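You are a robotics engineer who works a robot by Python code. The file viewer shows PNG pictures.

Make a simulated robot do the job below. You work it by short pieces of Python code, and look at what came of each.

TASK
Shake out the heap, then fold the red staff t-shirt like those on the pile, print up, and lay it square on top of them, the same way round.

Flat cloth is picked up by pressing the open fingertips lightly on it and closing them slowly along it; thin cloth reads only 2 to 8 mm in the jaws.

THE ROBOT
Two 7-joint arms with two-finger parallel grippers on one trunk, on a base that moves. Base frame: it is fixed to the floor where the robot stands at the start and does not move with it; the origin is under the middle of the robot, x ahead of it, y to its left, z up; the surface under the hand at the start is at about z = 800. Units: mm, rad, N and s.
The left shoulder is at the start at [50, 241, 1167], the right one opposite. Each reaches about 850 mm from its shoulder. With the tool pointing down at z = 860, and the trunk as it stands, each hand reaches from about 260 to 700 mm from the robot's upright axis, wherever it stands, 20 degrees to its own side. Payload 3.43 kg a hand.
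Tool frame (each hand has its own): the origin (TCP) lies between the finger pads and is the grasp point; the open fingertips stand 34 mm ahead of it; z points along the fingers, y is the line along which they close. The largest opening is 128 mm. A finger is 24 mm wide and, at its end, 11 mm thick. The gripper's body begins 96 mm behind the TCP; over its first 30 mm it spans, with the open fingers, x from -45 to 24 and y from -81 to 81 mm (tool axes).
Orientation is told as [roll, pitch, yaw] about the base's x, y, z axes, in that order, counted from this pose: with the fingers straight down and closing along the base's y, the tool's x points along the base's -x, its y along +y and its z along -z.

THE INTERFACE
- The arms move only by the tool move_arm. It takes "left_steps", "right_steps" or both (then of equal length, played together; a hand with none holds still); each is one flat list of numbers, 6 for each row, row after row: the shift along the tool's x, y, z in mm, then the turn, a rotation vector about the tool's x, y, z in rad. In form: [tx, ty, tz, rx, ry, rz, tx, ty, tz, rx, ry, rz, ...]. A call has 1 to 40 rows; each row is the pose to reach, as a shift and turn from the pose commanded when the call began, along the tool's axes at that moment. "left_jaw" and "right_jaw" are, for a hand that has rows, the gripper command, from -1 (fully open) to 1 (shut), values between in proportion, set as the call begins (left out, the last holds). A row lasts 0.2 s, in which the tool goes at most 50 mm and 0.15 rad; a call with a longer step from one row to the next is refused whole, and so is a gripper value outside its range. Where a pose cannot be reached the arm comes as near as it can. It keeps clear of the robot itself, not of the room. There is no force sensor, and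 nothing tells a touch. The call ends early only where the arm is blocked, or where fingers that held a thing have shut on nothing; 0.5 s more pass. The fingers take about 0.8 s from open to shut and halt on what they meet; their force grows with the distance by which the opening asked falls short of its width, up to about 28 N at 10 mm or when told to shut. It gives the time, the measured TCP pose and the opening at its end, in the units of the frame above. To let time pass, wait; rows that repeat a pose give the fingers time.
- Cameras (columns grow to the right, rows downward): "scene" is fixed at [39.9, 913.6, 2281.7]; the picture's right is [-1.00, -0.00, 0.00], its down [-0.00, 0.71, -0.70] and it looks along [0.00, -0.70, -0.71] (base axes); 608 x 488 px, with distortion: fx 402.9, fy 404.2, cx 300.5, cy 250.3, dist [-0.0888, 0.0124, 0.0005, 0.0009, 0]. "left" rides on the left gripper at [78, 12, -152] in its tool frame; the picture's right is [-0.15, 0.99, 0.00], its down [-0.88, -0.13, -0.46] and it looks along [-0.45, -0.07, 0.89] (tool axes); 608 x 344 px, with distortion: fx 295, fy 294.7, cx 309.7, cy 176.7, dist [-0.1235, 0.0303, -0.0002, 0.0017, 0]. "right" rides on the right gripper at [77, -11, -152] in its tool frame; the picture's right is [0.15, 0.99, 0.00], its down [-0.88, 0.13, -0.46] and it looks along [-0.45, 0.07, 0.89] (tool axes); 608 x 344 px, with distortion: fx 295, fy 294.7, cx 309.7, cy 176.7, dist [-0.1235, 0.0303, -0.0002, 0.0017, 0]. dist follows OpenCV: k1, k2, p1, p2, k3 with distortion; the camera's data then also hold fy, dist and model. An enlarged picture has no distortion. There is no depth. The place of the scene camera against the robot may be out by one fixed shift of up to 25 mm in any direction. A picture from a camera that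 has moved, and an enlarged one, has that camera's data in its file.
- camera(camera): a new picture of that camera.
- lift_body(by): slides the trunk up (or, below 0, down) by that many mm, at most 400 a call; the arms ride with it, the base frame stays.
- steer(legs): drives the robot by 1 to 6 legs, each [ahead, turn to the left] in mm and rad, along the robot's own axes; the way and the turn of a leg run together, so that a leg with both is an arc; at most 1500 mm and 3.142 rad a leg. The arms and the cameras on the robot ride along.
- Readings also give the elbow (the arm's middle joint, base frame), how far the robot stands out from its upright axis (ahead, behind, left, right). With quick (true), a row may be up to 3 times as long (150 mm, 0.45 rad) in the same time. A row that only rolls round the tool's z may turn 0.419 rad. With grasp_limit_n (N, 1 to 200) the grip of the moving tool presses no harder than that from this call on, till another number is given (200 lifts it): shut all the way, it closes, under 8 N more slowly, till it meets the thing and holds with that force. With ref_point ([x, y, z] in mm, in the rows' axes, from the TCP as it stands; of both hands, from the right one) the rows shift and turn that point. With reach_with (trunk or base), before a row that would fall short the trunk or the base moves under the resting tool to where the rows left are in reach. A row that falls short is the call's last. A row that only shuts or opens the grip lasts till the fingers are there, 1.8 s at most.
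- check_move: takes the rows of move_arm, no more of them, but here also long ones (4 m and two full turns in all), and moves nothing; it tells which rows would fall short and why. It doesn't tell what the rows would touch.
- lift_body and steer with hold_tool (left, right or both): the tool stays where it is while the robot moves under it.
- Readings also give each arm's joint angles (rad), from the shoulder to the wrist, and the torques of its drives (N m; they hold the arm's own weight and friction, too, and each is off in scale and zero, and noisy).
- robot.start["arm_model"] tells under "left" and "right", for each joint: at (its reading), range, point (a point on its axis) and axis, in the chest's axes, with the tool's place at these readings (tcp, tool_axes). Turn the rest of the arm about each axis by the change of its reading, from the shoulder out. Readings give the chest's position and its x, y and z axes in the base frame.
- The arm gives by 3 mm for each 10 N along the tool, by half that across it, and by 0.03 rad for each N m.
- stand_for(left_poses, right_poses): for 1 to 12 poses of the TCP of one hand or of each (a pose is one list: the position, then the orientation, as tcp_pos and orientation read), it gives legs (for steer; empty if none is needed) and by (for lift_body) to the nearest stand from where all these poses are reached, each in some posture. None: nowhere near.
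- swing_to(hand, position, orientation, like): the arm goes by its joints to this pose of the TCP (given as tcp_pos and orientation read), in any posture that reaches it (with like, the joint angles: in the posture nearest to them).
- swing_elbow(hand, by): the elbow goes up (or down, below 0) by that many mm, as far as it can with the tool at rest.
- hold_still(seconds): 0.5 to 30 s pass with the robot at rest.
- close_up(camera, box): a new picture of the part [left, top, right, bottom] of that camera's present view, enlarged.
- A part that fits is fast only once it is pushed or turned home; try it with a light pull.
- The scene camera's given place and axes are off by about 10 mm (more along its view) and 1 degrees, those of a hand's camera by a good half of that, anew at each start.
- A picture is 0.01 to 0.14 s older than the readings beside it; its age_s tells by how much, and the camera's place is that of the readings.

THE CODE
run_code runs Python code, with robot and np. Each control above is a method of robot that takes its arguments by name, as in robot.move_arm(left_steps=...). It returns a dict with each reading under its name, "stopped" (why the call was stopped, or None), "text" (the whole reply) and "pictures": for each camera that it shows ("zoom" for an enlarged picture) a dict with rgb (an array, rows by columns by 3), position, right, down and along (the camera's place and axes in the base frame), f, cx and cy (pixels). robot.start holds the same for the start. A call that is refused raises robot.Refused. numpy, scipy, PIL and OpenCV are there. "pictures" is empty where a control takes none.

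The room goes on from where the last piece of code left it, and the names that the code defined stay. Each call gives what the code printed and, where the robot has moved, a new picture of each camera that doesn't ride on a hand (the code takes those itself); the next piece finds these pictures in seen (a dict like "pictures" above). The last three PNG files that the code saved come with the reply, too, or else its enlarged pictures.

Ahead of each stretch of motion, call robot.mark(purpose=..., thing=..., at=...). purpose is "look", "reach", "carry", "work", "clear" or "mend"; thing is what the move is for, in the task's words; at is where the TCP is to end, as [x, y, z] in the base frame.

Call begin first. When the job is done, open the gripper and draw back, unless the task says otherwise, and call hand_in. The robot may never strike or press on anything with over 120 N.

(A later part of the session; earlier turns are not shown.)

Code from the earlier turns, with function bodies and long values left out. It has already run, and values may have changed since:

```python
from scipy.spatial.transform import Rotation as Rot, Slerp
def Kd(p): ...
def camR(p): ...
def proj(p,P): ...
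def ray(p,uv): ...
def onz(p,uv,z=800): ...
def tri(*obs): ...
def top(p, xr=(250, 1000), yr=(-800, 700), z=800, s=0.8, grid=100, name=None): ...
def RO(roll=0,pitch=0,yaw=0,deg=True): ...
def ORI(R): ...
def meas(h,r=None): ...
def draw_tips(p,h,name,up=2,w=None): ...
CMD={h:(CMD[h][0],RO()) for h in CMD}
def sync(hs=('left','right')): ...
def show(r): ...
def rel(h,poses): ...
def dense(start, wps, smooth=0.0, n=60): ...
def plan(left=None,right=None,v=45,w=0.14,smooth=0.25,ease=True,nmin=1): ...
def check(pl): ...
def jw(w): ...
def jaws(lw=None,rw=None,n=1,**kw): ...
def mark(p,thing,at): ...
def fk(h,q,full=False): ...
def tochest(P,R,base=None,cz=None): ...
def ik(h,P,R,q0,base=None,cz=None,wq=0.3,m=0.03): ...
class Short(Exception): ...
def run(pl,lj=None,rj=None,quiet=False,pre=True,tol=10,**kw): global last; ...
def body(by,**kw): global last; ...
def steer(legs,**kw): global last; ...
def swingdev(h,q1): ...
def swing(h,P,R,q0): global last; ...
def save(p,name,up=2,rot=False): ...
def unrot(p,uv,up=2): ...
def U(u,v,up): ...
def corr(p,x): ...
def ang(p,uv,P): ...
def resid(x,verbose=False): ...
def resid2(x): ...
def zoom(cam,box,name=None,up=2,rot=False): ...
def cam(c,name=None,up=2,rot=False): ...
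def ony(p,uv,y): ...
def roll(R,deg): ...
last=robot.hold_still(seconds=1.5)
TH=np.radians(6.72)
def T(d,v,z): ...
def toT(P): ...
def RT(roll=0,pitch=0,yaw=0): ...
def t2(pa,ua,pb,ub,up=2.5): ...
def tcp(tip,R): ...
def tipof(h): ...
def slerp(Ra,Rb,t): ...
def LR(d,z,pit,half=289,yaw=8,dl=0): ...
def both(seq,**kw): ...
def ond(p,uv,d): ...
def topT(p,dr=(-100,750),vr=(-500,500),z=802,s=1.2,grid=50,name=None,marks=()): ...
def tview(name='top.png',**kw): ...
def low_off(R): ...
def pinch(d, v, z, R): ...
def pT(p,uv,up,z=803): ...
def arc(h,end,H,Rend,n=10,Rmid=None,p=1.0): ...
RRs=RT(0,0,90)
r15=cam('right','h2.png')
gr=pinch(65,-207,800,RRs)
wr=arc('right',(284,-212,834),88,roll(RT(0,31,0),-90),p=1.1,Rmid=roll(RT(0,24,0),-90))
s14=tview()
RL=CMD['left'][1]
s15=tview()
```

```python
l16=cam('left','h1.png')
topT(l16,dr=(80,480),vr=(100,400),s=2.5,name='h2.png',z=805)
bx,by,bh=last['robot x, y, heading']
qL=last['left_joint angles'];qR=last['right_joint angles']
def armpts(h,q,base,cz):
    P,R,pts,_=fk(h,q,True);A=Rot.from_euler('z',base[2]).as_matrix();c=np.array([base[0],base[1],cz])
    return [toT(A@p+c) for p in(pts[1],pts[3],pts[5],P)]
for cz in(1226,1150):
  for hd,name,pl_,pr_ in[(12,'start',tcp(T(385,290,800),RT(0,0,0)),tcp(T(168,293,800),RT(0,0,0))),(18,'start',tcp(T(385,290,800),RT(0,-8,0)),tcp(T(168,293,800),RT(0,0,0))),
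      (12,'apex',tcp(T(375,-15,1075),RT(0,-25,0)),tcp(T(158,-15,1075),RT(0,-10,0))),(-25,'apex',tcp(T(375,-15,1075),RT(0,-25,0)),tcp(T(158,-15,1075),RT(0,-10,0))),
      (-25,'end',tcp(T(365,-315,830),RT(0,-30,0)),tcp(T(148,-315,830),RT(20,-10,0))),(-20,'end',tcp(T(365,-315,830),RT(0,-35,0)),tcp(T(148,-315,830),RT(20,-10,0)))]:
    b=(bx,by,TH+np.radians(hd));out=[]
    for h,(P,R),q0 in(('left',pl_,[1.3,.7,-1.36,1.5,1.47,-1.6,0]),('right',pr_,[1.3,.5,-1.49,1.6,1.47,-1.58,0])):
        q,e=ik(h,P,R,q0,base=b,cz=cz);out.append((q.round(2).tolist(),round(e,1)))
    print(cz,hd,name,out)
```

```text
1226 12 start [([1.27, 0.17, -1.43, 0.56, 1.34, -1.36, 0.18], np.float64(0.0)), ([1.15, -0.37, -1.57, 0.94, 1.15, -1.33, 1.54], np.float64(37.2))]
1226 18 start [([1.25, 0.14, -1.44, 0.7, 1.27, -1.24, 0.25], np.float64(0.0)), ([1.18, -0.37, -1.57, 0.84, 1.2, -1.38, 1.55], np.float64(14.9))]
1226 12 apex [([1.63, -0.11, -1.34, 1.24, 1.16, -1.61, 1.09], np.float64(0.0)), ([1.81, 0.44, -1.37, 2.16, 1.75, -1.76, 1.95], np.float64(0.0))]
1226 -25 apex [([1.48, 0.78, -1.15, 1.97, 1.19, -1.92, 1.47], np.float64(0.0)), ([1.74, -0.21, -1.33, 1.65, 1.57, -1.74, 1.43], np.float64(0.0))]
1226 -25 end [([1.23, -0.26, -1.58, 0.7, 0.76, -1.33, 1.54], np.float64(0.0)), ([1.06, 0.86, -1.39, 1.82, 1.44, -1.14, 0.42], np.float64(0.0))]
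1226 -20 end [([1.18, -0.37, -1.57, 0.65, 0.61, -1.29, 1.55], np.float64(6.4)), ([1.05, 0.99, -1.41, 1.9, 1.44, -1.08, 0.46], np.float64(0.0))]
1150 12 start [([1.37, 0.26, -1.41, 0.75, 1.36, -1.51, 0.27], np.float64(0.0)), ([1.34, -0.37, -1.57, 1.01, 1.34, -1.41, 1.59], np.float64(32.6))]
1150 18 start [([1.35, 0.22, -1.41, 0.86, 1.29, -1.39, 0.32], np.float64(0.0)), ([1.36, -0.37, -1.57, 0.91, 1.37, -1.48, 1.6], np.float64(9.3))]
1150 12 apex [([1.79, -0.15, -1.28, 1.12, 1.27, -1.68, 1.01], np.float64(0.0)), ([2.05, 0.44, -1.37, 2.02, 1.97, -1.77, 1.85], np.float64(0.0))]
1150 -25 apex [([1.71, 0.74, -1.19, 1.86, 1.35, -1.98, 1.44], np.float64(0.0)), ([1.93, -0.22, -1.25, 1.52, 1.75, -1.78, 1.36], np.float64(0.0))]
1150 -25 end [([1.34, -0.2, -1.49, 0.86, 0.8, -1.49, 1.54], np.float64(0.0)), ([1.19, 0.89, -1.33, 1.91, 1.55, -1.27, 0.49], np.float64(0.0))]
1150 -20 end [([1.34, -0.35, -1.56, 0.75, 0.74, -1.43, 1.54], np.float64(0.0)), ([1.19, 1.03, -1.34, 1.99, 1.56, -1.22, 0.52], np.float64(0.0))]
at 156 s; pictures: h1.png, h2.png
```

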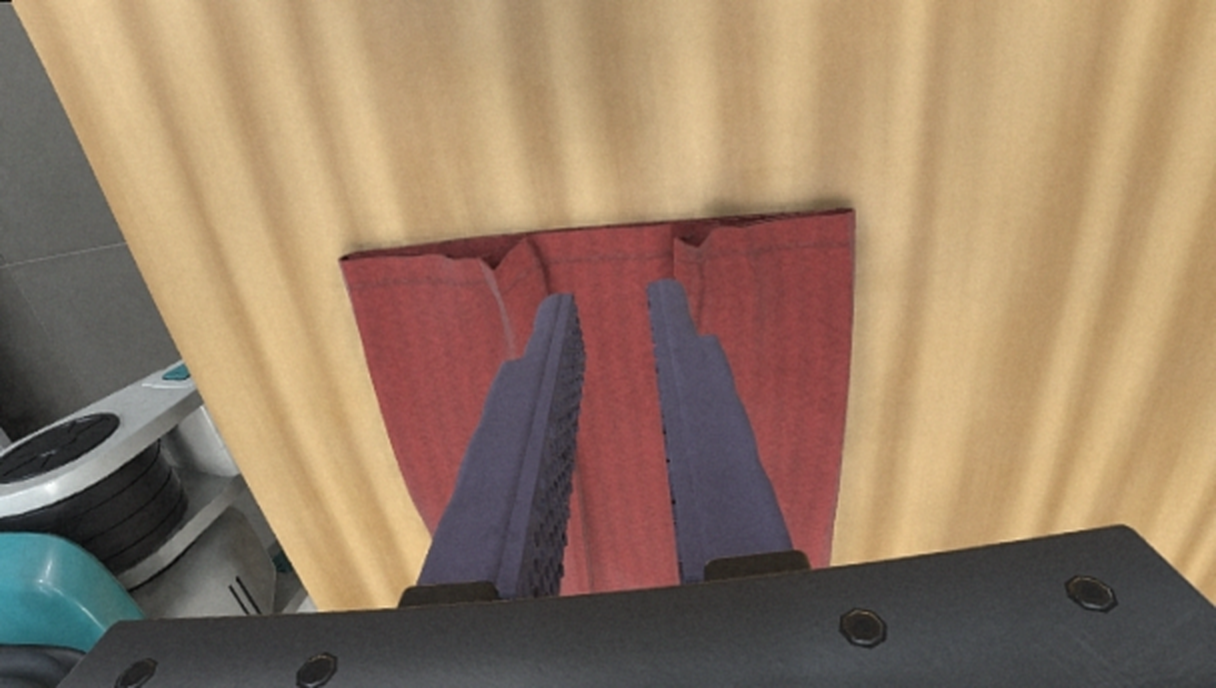

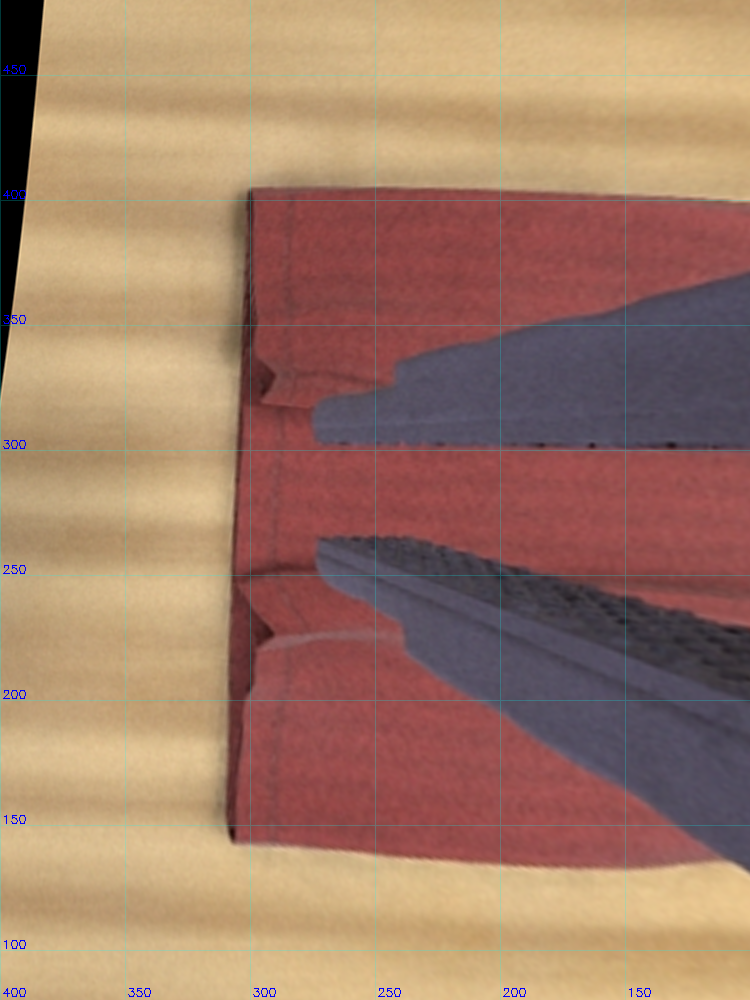

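```python
def caps(h,q,base,cz):
    P,R,pts,_=fk(h,q,True);A=Rot.from_euler('z',base[2]).as_matrix();c=np.array([base[0],base[1],cz]);w=lambda p:A@p+c
    t=lambda x,y,z:w(P+R@np.array([x,y,z]));sg=1 if h=='left' else -1
    return [(w(pts[1]),w(pts[3]),55),(w(pts[3]),w(pts[5]),48),(w(pts[5]),t(0,0,-140),48),(t(-8,-55,-118),t(-8,55,-118),38),(t(40,0,-160),t(82,12*sg,-160),28),(t(0,0,-96),t(0,0,20),25)]
def clear(cl,cr):
    s=np.linspace(0,1,15)[:,None];best=(1e9,)
    for i,(a,b,r) in enumerate(cl):
        for j,(c,d,r2) in enumerate(cr):
            m=np.linalg.norm((a+s*(b-a))[:,None]-(c+s*(d-c))[None],axis=2).min()-r-r2
            if m<best[0]:best=(round(m),i,j)
    return best
def test(name,hd,cz,pl_,pr_,bxy=None):
    b=(*(bxy if bxy is not None else last['robot x, y, heading'][:2]),TH+np.radians(hd));out=[];C=[]
    for h,(P,R),q0 in(('left',pl_,[1.3,.7,-1.36,1.5,1.47,-1.6,0]),('right',pr_,[1.3,.7,-1.36,1.5,1.47,-1.58,0])):
        q,e=ik(h,P,R,q0,base=b,cz=cz);out.append((q.round(2).tolist(),round(float(e),1)));C.append(caps(h,q,b,cz))
    print(name,hd,cz,*out,'clear',clear(*C))
for cz in(1226,1120):
  for hd in(22,27):
    test('A start',hd,cz,tcp(T(378,288,800),RT(0,-10,0)),tcp(T(178,292,800),RT(0,0,0)))
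    test('B start',hd,cz,tcp(T(178,292,800),RT(0,-10,0)),pinch(370,288,800,RT(0,-24,0)))
    test('A end',-hd,cz,tcp(T(358,-315,830),RT(0,-30,0)),tcp(T(158,-315,830),RT(20,-10,0)))
    test('B end',-hd,cz,tcp(T(158,-315,830),RT(-10,0,0)),tcp(T(358,-315,830),RT(20,-10,0)))
```

```text
A start 22 1226 ([1.24, 0.07, -1.45, 0.69, 1.25, -1.21, 0.25], 0.0) ([1.2, -0.37, -1.57, 0.74, 1.23, -1.41, 1.52], 0.1) clear (-60, 1, 2)
B start 22 1226 ([1.01, 0.71, -1.39, 1.84, 1.0, -1.37, 0.74], 0.0) ([1.22, -0.37, -1.57, 0.43, 0.89, -1.15, 1.35], 16.4) clear (-4, 3, 4)
A end -22 1226 ([1.24, -0.37, -1.62, 0.6, 0.79, -1.29, 1.51], 0.0) ([1.01, 0.9, -1.32, 1.83, 1.43, -1.15, 0.43], 0.0) clear (-3, 4, 3)
B end -22 1226 ([1.07, -0.13, -1.36, 1.25, 0.99, -1.48, 1.69], 0.0) ([1.21, 0.23, -1.27, 0.74, 1.53, -1.26, -0.01], 0.0) clear (29, 3, 4)
A start 27 1226 ([1.27, -0.19, -1.47, 0.32, 1.31, -1.17, 0.05], 0.0) ([1.16, -0.22, -1.48, 0.91, 1.14, -1.47, 1.61], 0.0) clear (-62, 1, 2)
B start 27 1226 ([1.04, 0.58, -1.41, 1.75, 1.0, -1.38, 0.69], 0.0) ([1.24, -0.37, -1.63, 0.33, 0.99, -1.17, 1.33], 0.0) clear (2, 3, 4)
A end -27 1226 ([1.21, -0.19, -1.54, 0.81, 0.71, -1.39, 1.59], 0.0) ([1.03, 0.77, -1.32, 1.75, 1.42, -1.2, 0.39], 0.0) clear (-3, 4, 3)
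B end -27 1226 ([1.04, -0.02, -1.33, 1.36, 0.97, -1.51, 1.75], 0.0) ([1.26, 0.0, -1.27, 0.43, 1.55, -1.27, -0.17], 0.0) clear (25, 1, 1)
A start 22 1120 ([1.4, 0.16, -1.4, 0.89, 1.29, -1.41, 0.33], 0.0) ([1.37, -0.32, -1.44, 0.92, 1.3, -1.61, 1.6], 0.0) clear (-60, 1, 1)
B start 22 1120 ([1.21, 0.74, -1.32, 1.96, 1.21, -1.55, 0.79], 0.0) ([1.43, -0.37, -1.57, 0.5, 1.06, -1.35, 1.32], 3.9) clear (0, 3, 4)
A end -22 1120 ([1.41, -0.28, -1.5, 0.82, 0.85, -1.51, 1.51], 0.0) ([1.2, 0.94, -1.24, 1.94, 1.59, -1.34, 0.52], 0.0) clear (-3, 4, 3)
B end -22 1120 ([1.33, -0.11, -1.36, 1.35, 1.24, -1.57, 1.79], 0.0) ([1.36, 0.3, -1.24, 0.9, 1.56, -1.42, 0.13], 0.0) clear (29, 3, 4)
A start 27 1120 ([1.42, -0.03, -1.42, 0.67, 1.31, -1.38, 0.22], 0.0) ([1.33, -0.19, -1.39, 1.06, 1.25, -1.65, 1.69], 0.0) clear (-77, 1, 1)
B start 27 1120 ([1.24, 0.61, -1.34, 1.87, 1.2, -1.55, 0.74], 0.0) ([1.41, -0.2, -1.5, 0.7, 0.97, -1.44, 1.41], 0.0) clear (2, 3, 4)
A end -27 1120 ([1.38, -0.13, -1.45, 0.99, 0.8, -1.59, 1.57], 0.0) ([1.22, 0.8, -1.25, 1.85, 1.57, -1.38, 0.49], 0.0) clear (-3, 4, 3)
B end -27 1120 ([1.31, -0.0, -1.34, 1.45, 1.22, -1.6, 1.86], 0.0) ([1.39, 0.11, -1.25, 0.69, 1.57, -1.43, 0.02], 0.0) clear (22, 3, 1)
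at 156 s; pictures: none, as the robot has not moved
```

```python
def flip(R): return roll(R,180)
def test(name,hd,cz,pl_,pr_,bxy=None,q7=(0.5,-1.8)):
    b=(*(bxy if bxy is not None else last['robot x, y, heading'][:2]),TH+np.radians(hd));out=[];C=[]
    for h,(P,R),q0 in(('left',pl_,[1.3,.7,-1.36,1.5,1.47,-1.6,q7[0]]),('right',pr_,[1.3,.7,-1.36,1.5,1.47,-1.58,q7[1]])):
        q,e=ik(h,P,R,q0,base=b,cz=cz);out.append((q.round(2).tolist(),round(float(e),1)));C.append(caps(h,q,b,cz))
    print(name,hd,cz,*out,'clear',clear(*C))
for cz in(1226,1160):
    test('start',26,cz,pinch(178,290,800,RT(0,-8,0)),pinch(368,286,800,flip(RT(0,-26,0))))
    test('q1',26,cz,tcp(T(175,180,960),RT(0,-10,0)),tcp(T(368,180,960),flip(RT(0,-26,0))))
    for hd in(26,0,-23):
        test('apex',hd,cz,tcp(T(168,-14,1040),RT(0,-10,0)),tcp(T(362,-14,1040),flip(RT(0,-22,0))))
    test('q3',-23,cz,tcp(T(160,-210,960),RT(-5,-8,0)),tcp(T(355,-210,960),flip(RT(15,-15,0))))
    test('end',-23,cz,tcp(T(156,-315,830),RT(0,0,0)),tcp(T(352,-315,830),flip(RT(25,-10,0))))
```

```text
start 26 1226 ([1.12, 0.56, -1.49, 1.69, 1.09, -1.35, 0.69], 0.0) ([1.25, -0.37, -1.72, 0.38, 1.02, -1.17, -1.75], 0.0) clear (3, 2, 1)
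q1 26 1226 ([1.38, 0.37, -1.37, 1.94, 1.29, -1.67, 1.07], 0.0) ([1.48, 0.22, -1.52, 1.44, 1.03, -1.63, -1.49], 0.0) clear (20, 2, 2)
apex 26 1226 ([1.6, -0.23, -1.34, 1.64, 1.44, -1.76, 1.39], 0.0) ([1.54, 0.83, -1.32, 2.0, 1.25, -1.8, -1.6], 0.0) clear (39, 2, 2)
apex 0 1226 ([1.59, 0.23, -1.32, 2.01, 1.53, -1.83, 1.76], 0.0) ([1.61, 0.19, -1.42, 1.51, 1.23, -1.63, -1.85], 0.0) clear (32, 2, 1)
apex -23 1226 ([1.63, 0.67, -1.31, 2.35, 1.67, -1.84, 2.08], 0.0) ([1.7, -0.37, -1.51, 0.98, 1.35, -1.43, -2.17], 0.0) clear (9, 2, 1)
q3 -23 1226 ([1.36, 0.12, -1.37, 1.81, 1.24, -1.77, 2.01], 0.0) ([1.4, 0.22, -1.33, 1.22, 1.43, -1.34, -2.62], 0.0) clear (38, 3, 1)
end -23 1226 ([1.2, -0.27, -1.49, 1.0, 1.17, -1.53, 1.66], 0.0) ([1.21, 0.34, -1.37, 0.96, 1.57, -1.16, -2.97], 27.8) clear (10, 2, 1)
start 26 1160 ([1.23, 0.59, -1.43, 1.78, 1.19, -1.47, 0.72], 0.0) ([1.38, -0.25, -1.66, 0.65, 1.03, -1.33, -1.67], 0.0) clear (6, 2, 1)
q1 26 1160 ([1.52, 0.35, -1.31, 1.91, 1.46, -1.74, 1.08], 0.0) ([1.6, 0.21, -1.47, 1.43, 1.13, -1.71, -1.53], 0.0) clear (20, 2, 2)
apex 26 1160 ([1.77, -0.23, -1.26, 1.56, 1.59, -1.8, 1.36], 0.0) ([1.67, 0.79, -1.26, 1.93, 1.37, -1.9, -1.64], 0.0) clear (39, 2, 2)
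apex 0 1160 ([1.79, 0.22, -1.28, 1.93, 1.72, -1.83, 1.73], 0.0) ([1.73, 0.16, -1.36, 1.44, 1.33, -1.71, -1.9], 0.0) clear (28, 3, 1)
apex -23 1160 ([1.87, 0.66, -1.3, 2.25, 1.89, -1.84, 2.03], 0.0) ([1.92, -0.37, -1.57, 0.92, 1.6, -1.41, -2.22], 3.3) clear (4, 2, 1)
q3 -23 1160 ([1.52, 0.11, -1.31, 1.78, 1.4, -1.82, 2.02], 0.0) ([1.5, 0.21, -1.27, 1.2, 1.49, -1.45, -2.61], 0.0) clear (29, 3, 1)
end -23 1160 ([1.32, -0.25, -1.44, 1.08, 1.26, -1.63, 1.71], 0.0) ([1.27, 0.34, -1.25, 0.98, 1.57, -1.32, -2.97], 18.3) clear (18, 2, 1)
at 156 s; pictures: none, as the robot has not moved
```

```python
q7=(0.7,1.2)
for cz in(1160,1120):
    test('start',27,cz,pinch(168,290,800,RT(0,-18,0)),pinch(374,286,800,RT(0,-26,0)),q7=q7)
    test('q1',27,cz,tcp(T(170,180,960),RT(0,-16,0)),tcp(T(378,180,960),RT(0,-24,0)),q7=q7)
    for hd in(27,0,-21):
        test('apex',hd,cz,tcp(T(163,-30,1040),RT(0,-14,0)),tcp(T(371,-30,1040),RT(0,-22,0)),q7=q7)
    test('q3',-21,cz,tcp(T(156,-210,960),RT(-5,-8,0)),tcp(T(364,-210,960),RT(15,-15,0)),q7=q7)
    test('end',-21,cz,tcp(T(152,-315,830),RT(0,-5,0)),tcp(T(360,-315,830),RT(25,-10,0)),q7=q7)
```

```text
start 27 1160 ([1.18, 0.7, -1.44, 1.98, 1.02, -1.35, 0.81], 0.0) ([1.37, -0.22, -1.64, 0.67, 1.01, -1.33, 1.47], 0.0) clear (20, 3, 4)
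q1 27 1160 ([1.51, 0.38, -1.31, 2.03, 1.37, -1.7, 1.13], 0.0) ([1.59, 0.24, -1.45, 1.39, 1.15, -1.71, 1.57], 0.0) clear (23, 3, 4)
apex 27 1160 ([1.78, -0.28, -1.26, 1.6, 1.53, -1.78, 1.41], 0.0) ([1.65, 0.87, -1.23, 1.95, 1.37, -1.9, 1.47], 0.0) clear (22, 3, 4)
apex 0 1160 ([1.78, 0.16, -1.28, 1.96, 1.65, -1.85, 1.8], 0.0) ([1.72, 0.2, -1.35, 1.44, 1.32, -1.71, 1.2], 0.0) clear (22, 3, 4)
apex -21 1160 ([1.86, 0.53, -1.29, 2.24, 1.82, -1.87, 2.1], 0.0) ([1.78, -0.33, -1.37, 0.93, 1.35, -1.55, 0.89], 0.0) clear (9, 3, 1)
q3 -21 1160 ([1.53, 0.07, -1.32, 1.76, 1.41, -1.8, 2.01], 0.0) ([1.5, 0.24, -1.27, 1.2, 1.49, -1.45, 0.54], 0.0) clear (31, 3, 4)
end -21 1160 ([1.32, -0.31, -1.48, 1.1, 1.2, -1.63, 1.76], 0.0) ([1.28, 0.31, -1.2, 0.8, 1.61, -1.38, -0.0], 0.0) clear (22, 2, 1)
start 27 1120 ([1.25, 0.7, -1.4, 2.01, 1.1, -1.42, 0.82], 0.0) ([1.44, -0.19, -1.61, 0.74, 1.04, -1.41, 1.47], 0.0) clear (20, 3, 4)
q1 27 1120 ([1.6, 0.37, -1.26, 2.0, 1.47, -1.74, 1.12], 0.0) ([1.66, 0.23, -1.42, 1.36, 1.2, -1.76, 1.54], 0.0) clear (23, 3, 4)
apex 27 1120 ([1.88, -0.28, -1.21, 1.53, 1.62, -1.8, 1.38], 0.0) ([1.74, 0.83, -1.21, 1.89, 1.43, -1.97, 1.44], 0.0) clear (22, 3, 4)
apex 0 1120 ([1.89, 0.16, -1.25, 1.89, 1.75, -1.87, 1.76], 0.0) ([1.79, 0.18, -1.32, 1.38, 1.37, -1.75, 1.16], 0.0) clear (22, 3, 4)
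apex -21 1120 ([1.97, 0.53, -1.28, 2.16, 1.92, -1.88, 2.05], 0.0) ([1.86, -0.36, -1.33, 0.84, 1.39, -1.6, 0.83], 0.0) clear (-1, 3, 1)
q3 -21 1120 ([1.64, 0.06, -1.3, 1.72, 1.52, -1.81, 2.0], 0.0) ([1.57, 0.22, -1.24, 1.16, 1.52, -1.51, 0.53], 0.0) clear (27, 3, 1)
end -21 1120 ([1.41, -0.31, -1.44, 1.12, 1.26, -1.68, 1.77], 0.0) ([1.33, 0.32, -1.19, 0.85, 1.62, -1.44, 0.05], 0.0) clear (18, 3, 1)
at 156 s; pictures: none, as the robot has not moved
```

```python
RLh=RT(0,-18,0);RRh=RT(0,-26,0)
gl=pinch(168,293,800,RLh);gr=pinch(374,286,800,RRh)
mark('reach','hem of the red staff t-shirt',gl[0])
steer([[0,float(TH+np.radians(27)-last['robot x, y, heading'][2])]])
up=np.array([0,0,112.])
pl=plan(left=[(gl[0]+up,RLh)],right=[(gr[0]+up,RRh)],w=0.15)
run(pl,lj=jw(52),rj=jw(52))
body(-66)
l17=cam('left','h1.png');r17=cam('right','h2.png')
```

```text
t 158.0 stopped: None
  left [469.0, 547.7, 943.6] [ -5.   0. -56.] w 22.5 cmd [469.  547.7 943.6] elb [186.0, 548.0, 1179.0] q [1.32, 0.9, -1.36, 1.53, 1.47, -1.65, -0.95]
  right [752.9, 136.3, 960.1] [  0.    0.1 123.7] w 22.2 cmd [752.9 136.3 960.1] elb [722.0, -163.0, 1195.0] q [1.44, 0.67, -1.49, 1.62, 1.47, -1.58, -0.62]
  base [240.1, 12.1, 0.59] chest [237.1, 15.6, 1226.0] out [570.0, 280.0, 540.0, 480.0]
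t 162.1 stopped: None
  left [555.5, 361.2, 947.9] [  0.  -18.2   6.6] w 52.5 cmd [554.6 361.2 948. ] elb [239.0, 526.0, 1139.0] q [1.2, 0.69, -1.32, 2.02, 1.09, -1.48, 0.8]
  right [754.6, 378.0, 947.7] [  0.1 -26.    6.6] w 52.2 cmd [755.1 377.8 947.8] elb [621.0, 67.0, 1170.0] q [1.38, -0.16, -1.44, 0.79, 0.87, -1.48, 1.44]
  base [240.1, 12.1, 0.59] chest [237.3, 15.4, 1225.5] out [670.0, 280.0, 490.0, 300.0]
t 163.5 stopped: None
  left [555.4, 361.6, 883.2] [  0.  -18.2   6.6] w 52.5 cmd [555.4 361.6 883.2] elb [239.0, 527.0, 1076.0] q [1.21, 0.69, -1.33, 2.02, 1.09, -1.47, 0.8]
  right [755.1, 378.1, 882.7] [  0.1 -26.    6.6] w 52.2 cmd [755.1 378.1 882.7] elb [622.0, 67.0, 1108.0] q [1.39, -0.16, -1.46, 0.79, 0.9, -1.48, 1.45]
  base [240.1, 12.1, 0.59] chest [237.1, 15.3, 1160.8] out [670.0, 280.0, 490.0, 300.0]
at 163 s; pictures: scene, h1.png, h2.png
```

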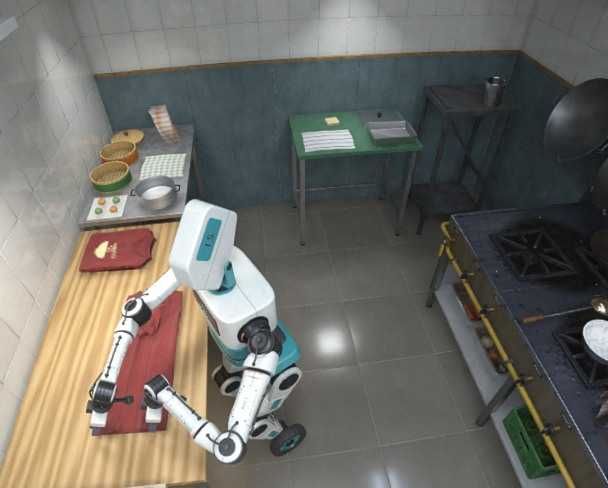

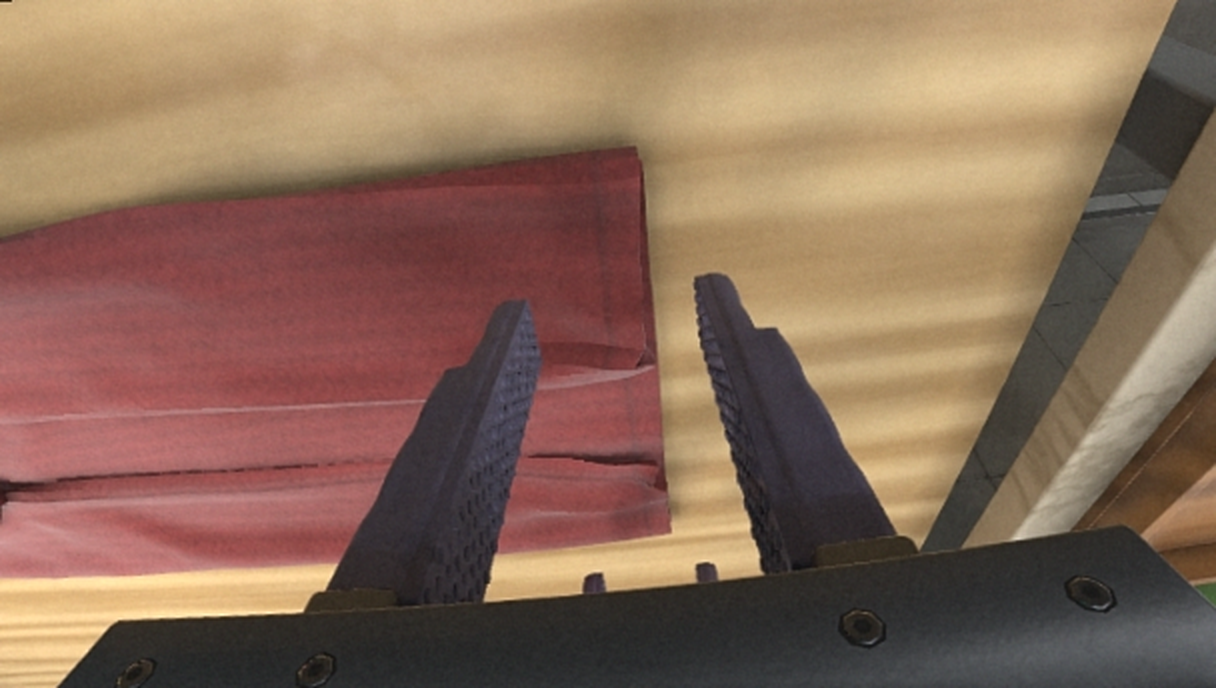

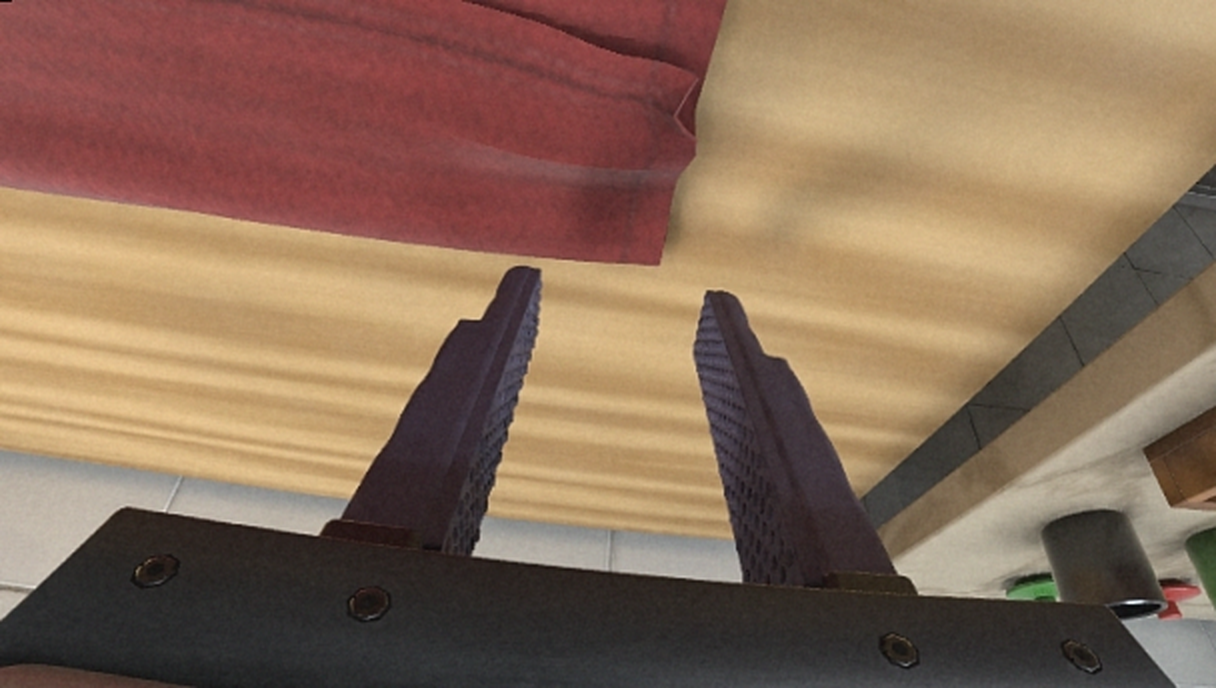

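```python
print('left',[pT(l17,uv,2) for uv in[(636,147),(648,250),(657,365),(670,532)]])
print('right',[pT(r17,uv,2) for uv in[(660,265),(677,183),(705,60),(725,5)]])
RLh=RT(-5,-18,0);RRh=RT(-5,-26,0)
gl=pinch(168,290,800,RLh);gr=pinch(374,284,800,RRh)
run(plan(left=[(gl[0]+[0,0,14],RLh),gl],right=[(gr[0]+[0,0,14],RRh),gr],v=22,smooth=0))
zoom('left',[220,80,440,230],'h1.png',1.6)
jaws(lw=0,rw=0,grasp_limit_n=7)
zoom('left',[200,70,420,230],'h2.png',1.6);zoom('right',[200,70,420,230],'h3.png',1.6)
```

```text
left [array([145.1, 307.5]), array([188.5, 307.1]), array([253.7, 304.7]), array([416.5, 299. ])]
right [array([408.1, 303.5]), array([366.4, 302.6]), array([320.1, 302.4]), array([303.2, 304.3])]
Traceback (most recent call last):
  File "code77", line 6, in <module>
    run(plan(left=[(gl[0]+[0,0,14],RLh),gl],right=[(gr[0]+[0,0,14],RRh),gr],v=22,smooth=0))
    ~~~^^^^^^^^^^^^^^^^^^^^^^^^^^^^^^^^^^^^^^^^^^^^^^^^^^^^^^^^^^^^^^^^^^^^^^^^^^^^^^^^^^^^
  File "code13", line 10, in run
    if 'every row is in reach' not in c['text']: raise Short('precheck: '+c['text'])
                                                 ^^^^^^^^^^^^^^^^^^^^^^^^^^^^^^^^^^^
Short: precheck: right hand would fall short: row 3, 4 (row 3: the arm would meet the robot's body; short by 7.0 mm and 0.017 rad; the last pose is in reach with the trunk moved by -50.0 mm; with reach_with the robot looks for a place from which the rows are in reach)
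at 163 s; pictures: scene
```

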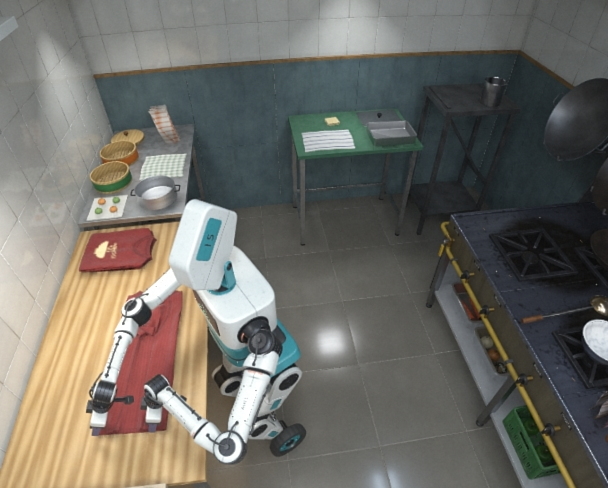

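```python
for dz,pit,rl in[(40,-26,-5),(40,-30,-5),(40,-26,-3),(46,-28,-4)]:
    RRh=RT(rl,pit,0);gr=pinch(374,285,800,RRh);o=np.array([0,0,dz])
    print(dz,pit,rl);check(plan(left=[(gl[0]+o,RLh)],right=[(gr[0]+o,RRh)],v=10,w=0.04))
```

```text
40 -26 -5
every row is in reach
40 -30 -5
every row is in reach
40 -26 -3
every row is in reach
46 -28 -4
every row is in reach
at 163 s; pictures: scene
```

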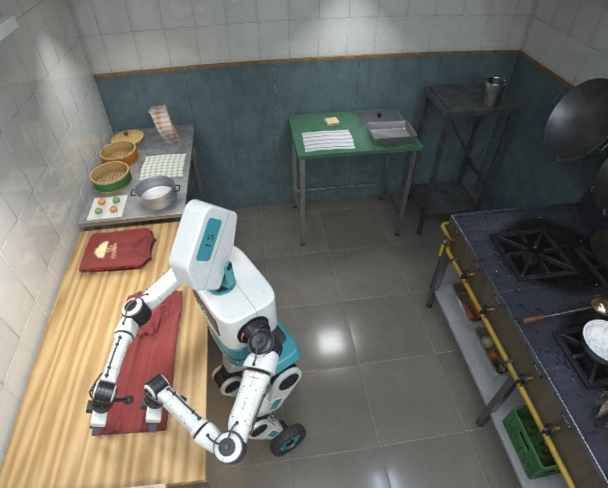

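```python
last=robot.lift_body(by=-34);sync()
RRh=RT(-5,-27,0);gr=pinch(375,285,800,RRh)
run(plan(left=[gl],right=[gr],v=8,w=0.05))
zoom('left',[220,80,440,230],'h1.png',1.6)
jaws(lw=0,rw=0,grasp_limit_n=7)
zoom('left',[200,70,420,230],'h2.png',1.6);zoom('right',[200,70,420,230],'h3.png',1.6)
```

```text
t 165.5 stopped: None
  left [555.0, 362.1, 838.8] [ -4.8 -18.1   7.2] w 52.5 cmd [554.7 361.2 835.9] elb [225.0, 530.0, 1035.0] q [1.17, 0.73, -1.31, 1.99, 1.15, -1.39, 0.73]
  right [754.8, 380.1, 837.6] [ -4.8 -27.1   6.7] w 52.2 cmd [755.3 379.8 835.6] elb [589.0, 94.0, 1075.0] q [1.39, -0.3, -1.5, 0.55, 0.9, -1.47, 1.39]
  base [240.2, 12.1, 0.59] chest [236.5, 15.0, 1125.1] out [670.0, 280.0, 500.0, 300.0]
t 169.5 stopped: None
  left [554.9, 360.4, 839.5] [ -5.1 -18.1   7.2] w 12.0 cmd [554.7 361.2 835.9] elb [226.0, 529.0, 1034.0] q [1.17, 0.73, -1.3, 1.99, 1.15, -1.39, 0.73]
  right [754.7, 379.4, 838.3] [ -5.5 -27.5   6.8] w 12.3 cmd [755.3 379.8 835.6] elb [586.0, 96.0, 1075.0] q [1.39, -0.31, -1.5, 0.53, 0.89, -1.48, 1.39]
  base [240.1, 12.1, 0.59] chest [236.4, 14.6, 1124.9] out [660.0, 280.0, 500.0, 300.0]
at 169 s; pictures: scene, h1.png, h2.png, h3.png
```

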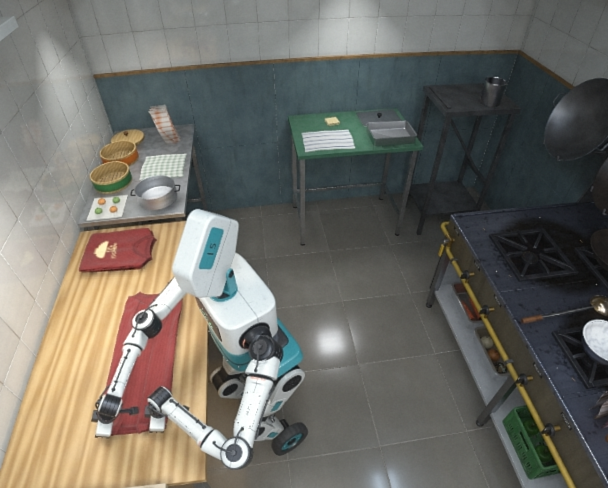

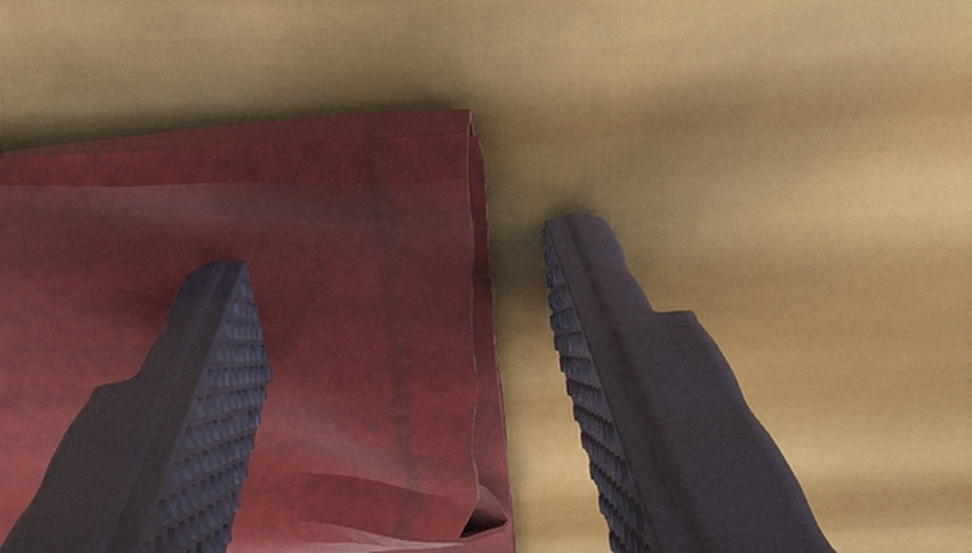

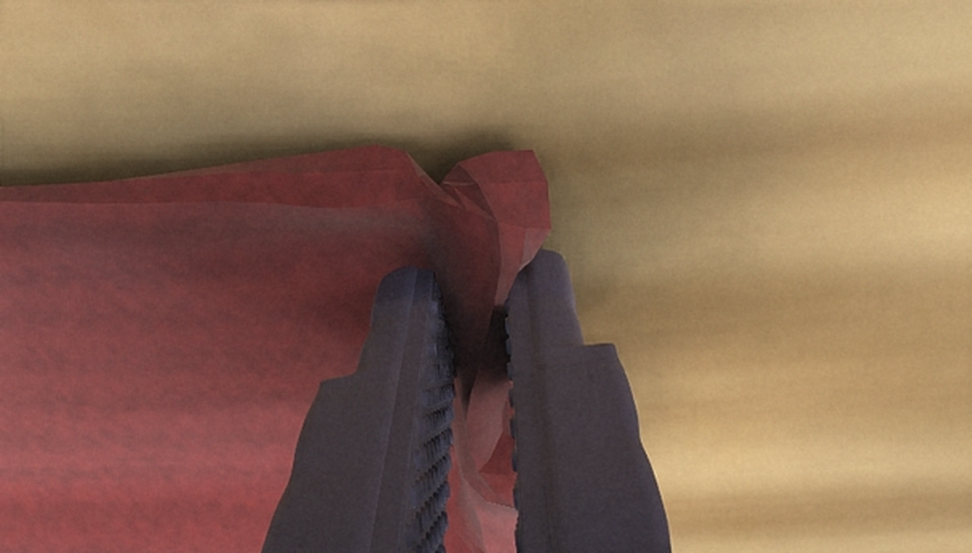

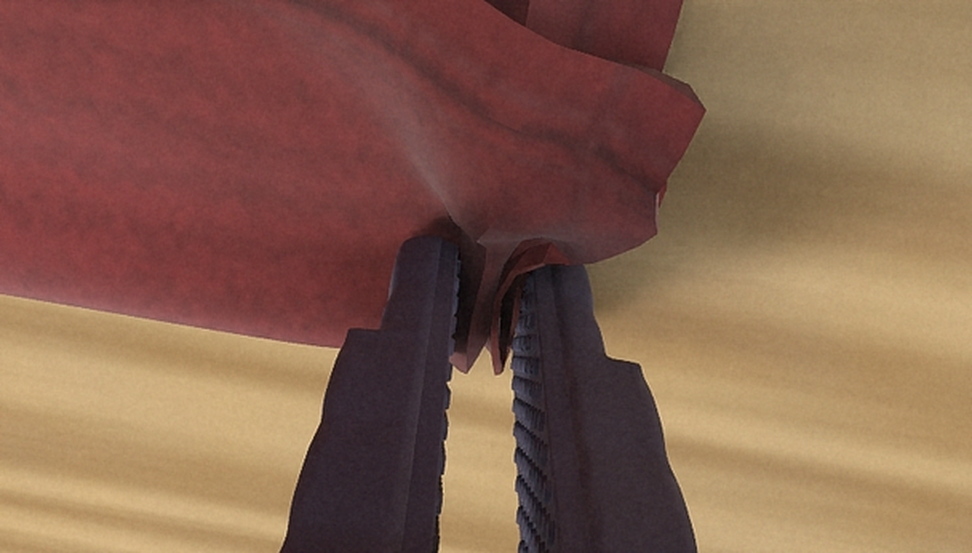

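```python
jaws(lw=0,rw=0,grasp_limit_n=200)
s18=tview();print(toT(tipof('left')),toT(tipof('right')))
```

```text
t 170.6 stopped: None
  left [554.9, 359.9, 839.5] [ -5.4 -18.5   7.2] w 7.8 cmd [554.7 361.2 835.9] elb [223.0, 530.0, 1034.0] q [1.16, 0.74, -1.3, 2.0, 1.15, -1.38, 0.73]
  right [754.5, 379.0, 838.7] [ -5.3 -27.4   6.9] w 7.5 cmd [755.3 379.8 835.6] elb [588.0, 95.0, 1075.0] q [1.39, -0.3, -1.5, 0.55, 0.89, -1.48, 1.39]
  base [240.2, 12.1, 0.59] chest [236.6, 14.6, 1124.9] out [660.0, 280.0, 500.0, 300.0]
[179.4 290.  803.7] [385.7 285.  805.4]
at 171 s; pictures: scene, top.png
```

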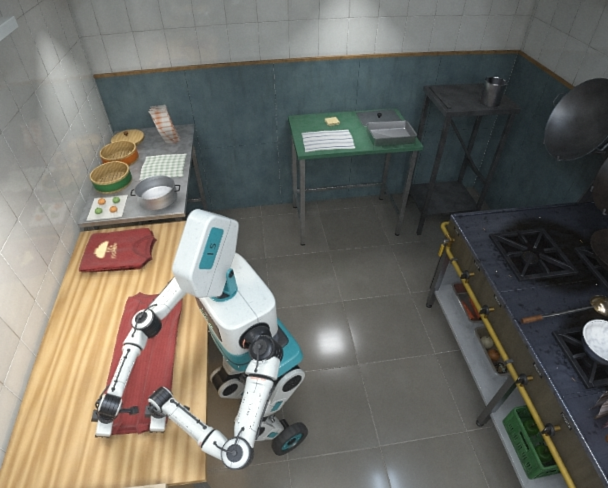

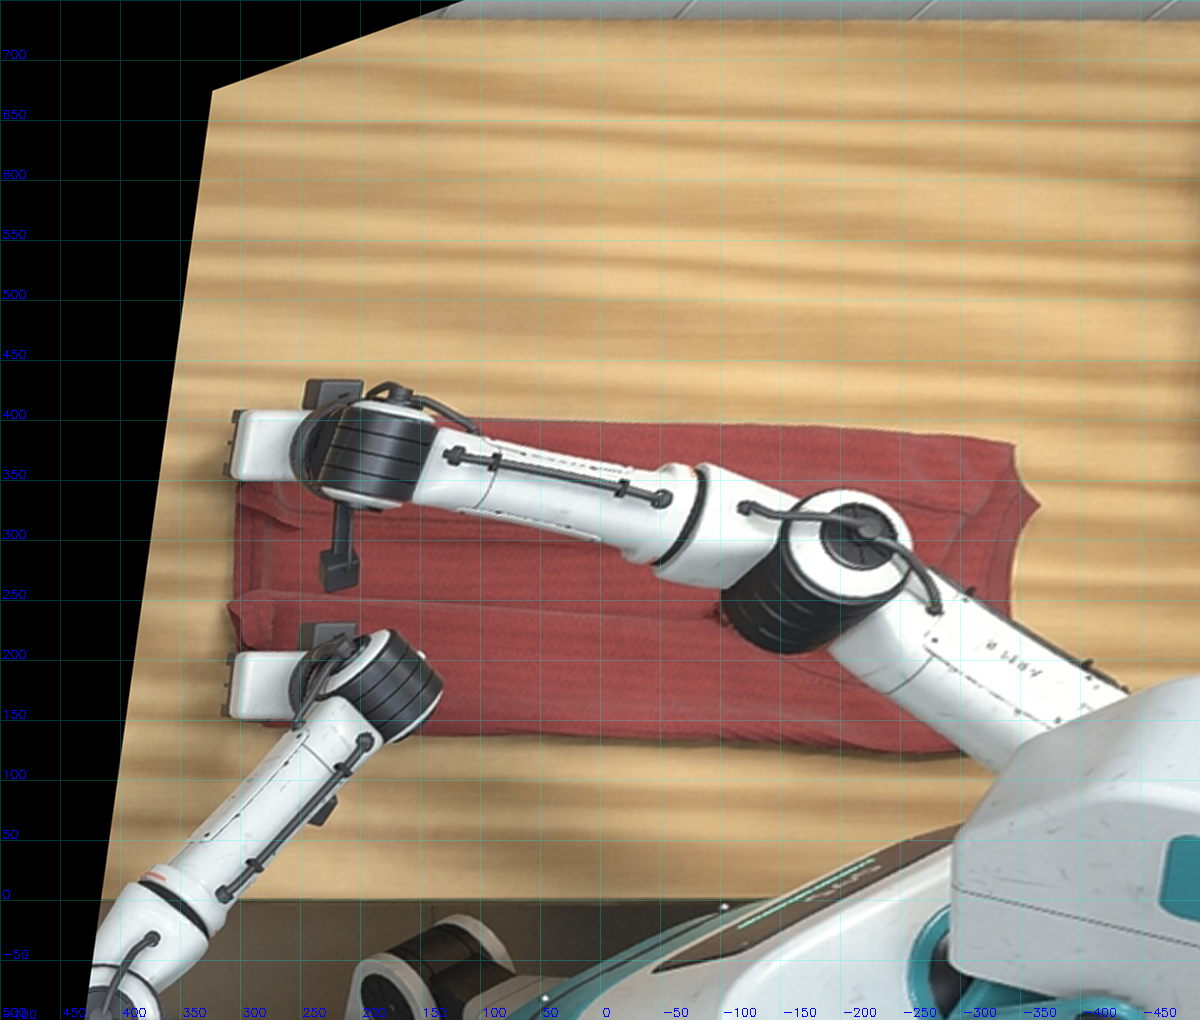

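```python
aL=tcp(T(169,-15,1055),RT(-14,-14,0));aR=tcp(T(375,-18,1055),RT(18,-22,0))
for hd in(27,14,0,-12,-23): test('apex',hd,1125,aL,aR,q7=q7)
test('end',-23,1125,tcp(T(158,-316,832),RT(0,-8,0)),tcp(T(364,-318,832),RT(25,-15,0)),q7=q7)
def half(h,endpose,first,n=7,p=1.3):
    s=toT(tipof(h));e=toT(endpose[0]+34*endpose[1][:,2]);R0=CMD[h][1];W=[]
    for t in np.linspace(0,1,n+1)[1:]:
        a=t*np.pi/2
        if first: f=1-np.cos(a);g=np.sin(a)**p
        else: f=np.sin(a);g=1-np.cos(a)**p if t<1 else 1.
        P=s+(e-s)*np.array([f,f,g]);W.append(tcp(T(*P),slerp(R0,endpose[1],t)))
    return W
pl=plan(left=half('left',aL,True),right=half('right',aR,True),v=34);check(pl)
```

```text
apex 27 1125 ([1.78, -0.07, -1.15, 1.69, 1.65, -1.65, 1.32], 0.0) ([1.63, 1.04, -1.06, 1.98, 1.51, -1.7, 1.33], 0.0) clear (46, 3, 4)
apex 14 1125 ([1.78, 0.15, -1.15, 1.87, 1.68, -1.68, 1.5], 0.0) ([1.66, 0.7, -1.13, 1.77, 1.46, -1.63, 1.23], 0.0) clear (46, 3, 4)
apex 0 1125 ([1.8, 0.4, -1.13, 2.06, 1.74, -1.71, 1.69], 0.0) ([1.69, 0.35, -1.19, 1.51, 1.44, -1.55, 1.09], 0.0) clear (46, 3, 4)
apex -12 1125 ([1.84, 0.61, -1.11, 2.21, 1.82, -1.75, 1.85], 0.0) ([1.75, 0.07, -1.27, 1.24, 1.51, -1.45, 0.93], 0.0) clear (46, 3, 4)
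apex -23 1125 ([1.9, 0.83, -1.1, 2.35, 1.92, -1.77, 1.97], 0.0) ([1.82, -0.21, -1.32, 0.95, 1.62, -1.38, 0.74], 0.0) clear (46, 3, 4)
end -23 1125 ([1.39, -0.28, -1.45, 1.19, 1.21, -1.7, 1.83], 0.0) ([1.3, 0.34, -1.18, 0.93, 1.6, -1.35, 0.03], 0.0) clear (19, 3, 1)
every row is in reach
at 171 s; pictures: scene
```

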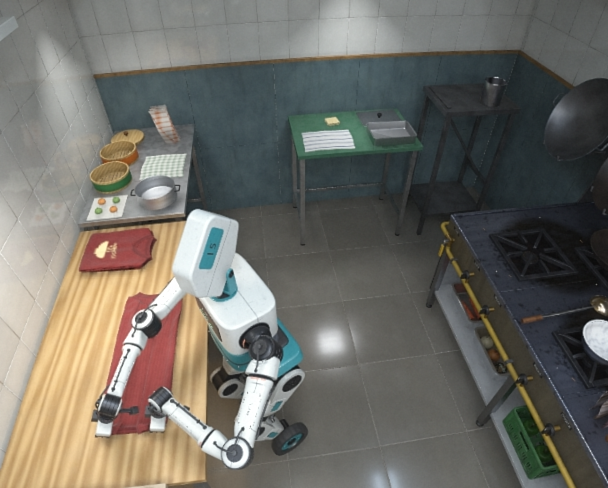

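```python
mark('work','fold the red staff t-shirt in half',T(260,-318,865))
run(pl)
steer([[0,float(TH+np.radians(-24)-last['robot x, y, heading'][2])]],hold_tool='both')
print(last['text'][-200:]);print(toT(tipof('left')),toT(tipof('right')))
s19=tview();save(s19,'h1.png')
```

```text
t 173.8 stopped: None
  left [584.1, 62.5, 1087.1] [-13.8 -13.8   6.9] w 7.8 cmd [ 581.9   62.6 1087. ] elb [424.0, 366.0, 1183.0] q [1.73, -0.12, -1.11, 1.66, 1.6, -1.7, 1.31]
  right [785.0, 64.6, 1084.1] [ 17.9 -22.1   6.7] w 6.9 cmd [ 784.9   64.6 1085. ] elb [701.0, -274.0, 1136.0] q [1.57, 1.03, -0.98, 1.98, 1.48, -1.73, 1.31]
  base [240.1, 12.1, 0.59] chest [237.3, 15.5, 1125.5] out [510.0, 280.0, 300.0, 570.0]
t 181.7 stopped: None
  left [582.8, 69.8, 1086.1] [-14.  -13.8   7.9] w 7.8 cmd [ 582.8   69.8 1086.1] elb [632.0, 361.0, 1169.0] q [1.7, 0.75, -0.89, 2.34, 1.87, -1.93, 2.03]
  right [784.1, 75.7, 1084.2] [ 17.9 -22.    7.9] w 6.9 cmd [ 784.1   75.7 1084.2] elb [524.0, -215.0, 1180.0] q [1.73, -0.26, -1.15, 0.92, 1.43, -1.47, 0.7]
  base [234.3, 14.0, -0.28] chest [237.3, 15.4, 1125.8] out [540.0, 280.0, 510.0, 300.0]
4.0]
robot x, y, heading: [234.3, 14.0, -0.28]
stands out: [540.0, 280.0, 510.0, 300.0]
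chest position: [237.3, 15.4, 1125.8]
chest axes: [[0.961, -0.2767, 0.0], [0.2767, 0.961, 0.0], [0.0, 0.0, 1.0]]
[ 170.8   -7.8 1054.1] [ 375.3   -6.7 1054.2]
at 182 s; pictures: scene, top.png, h1.png
```

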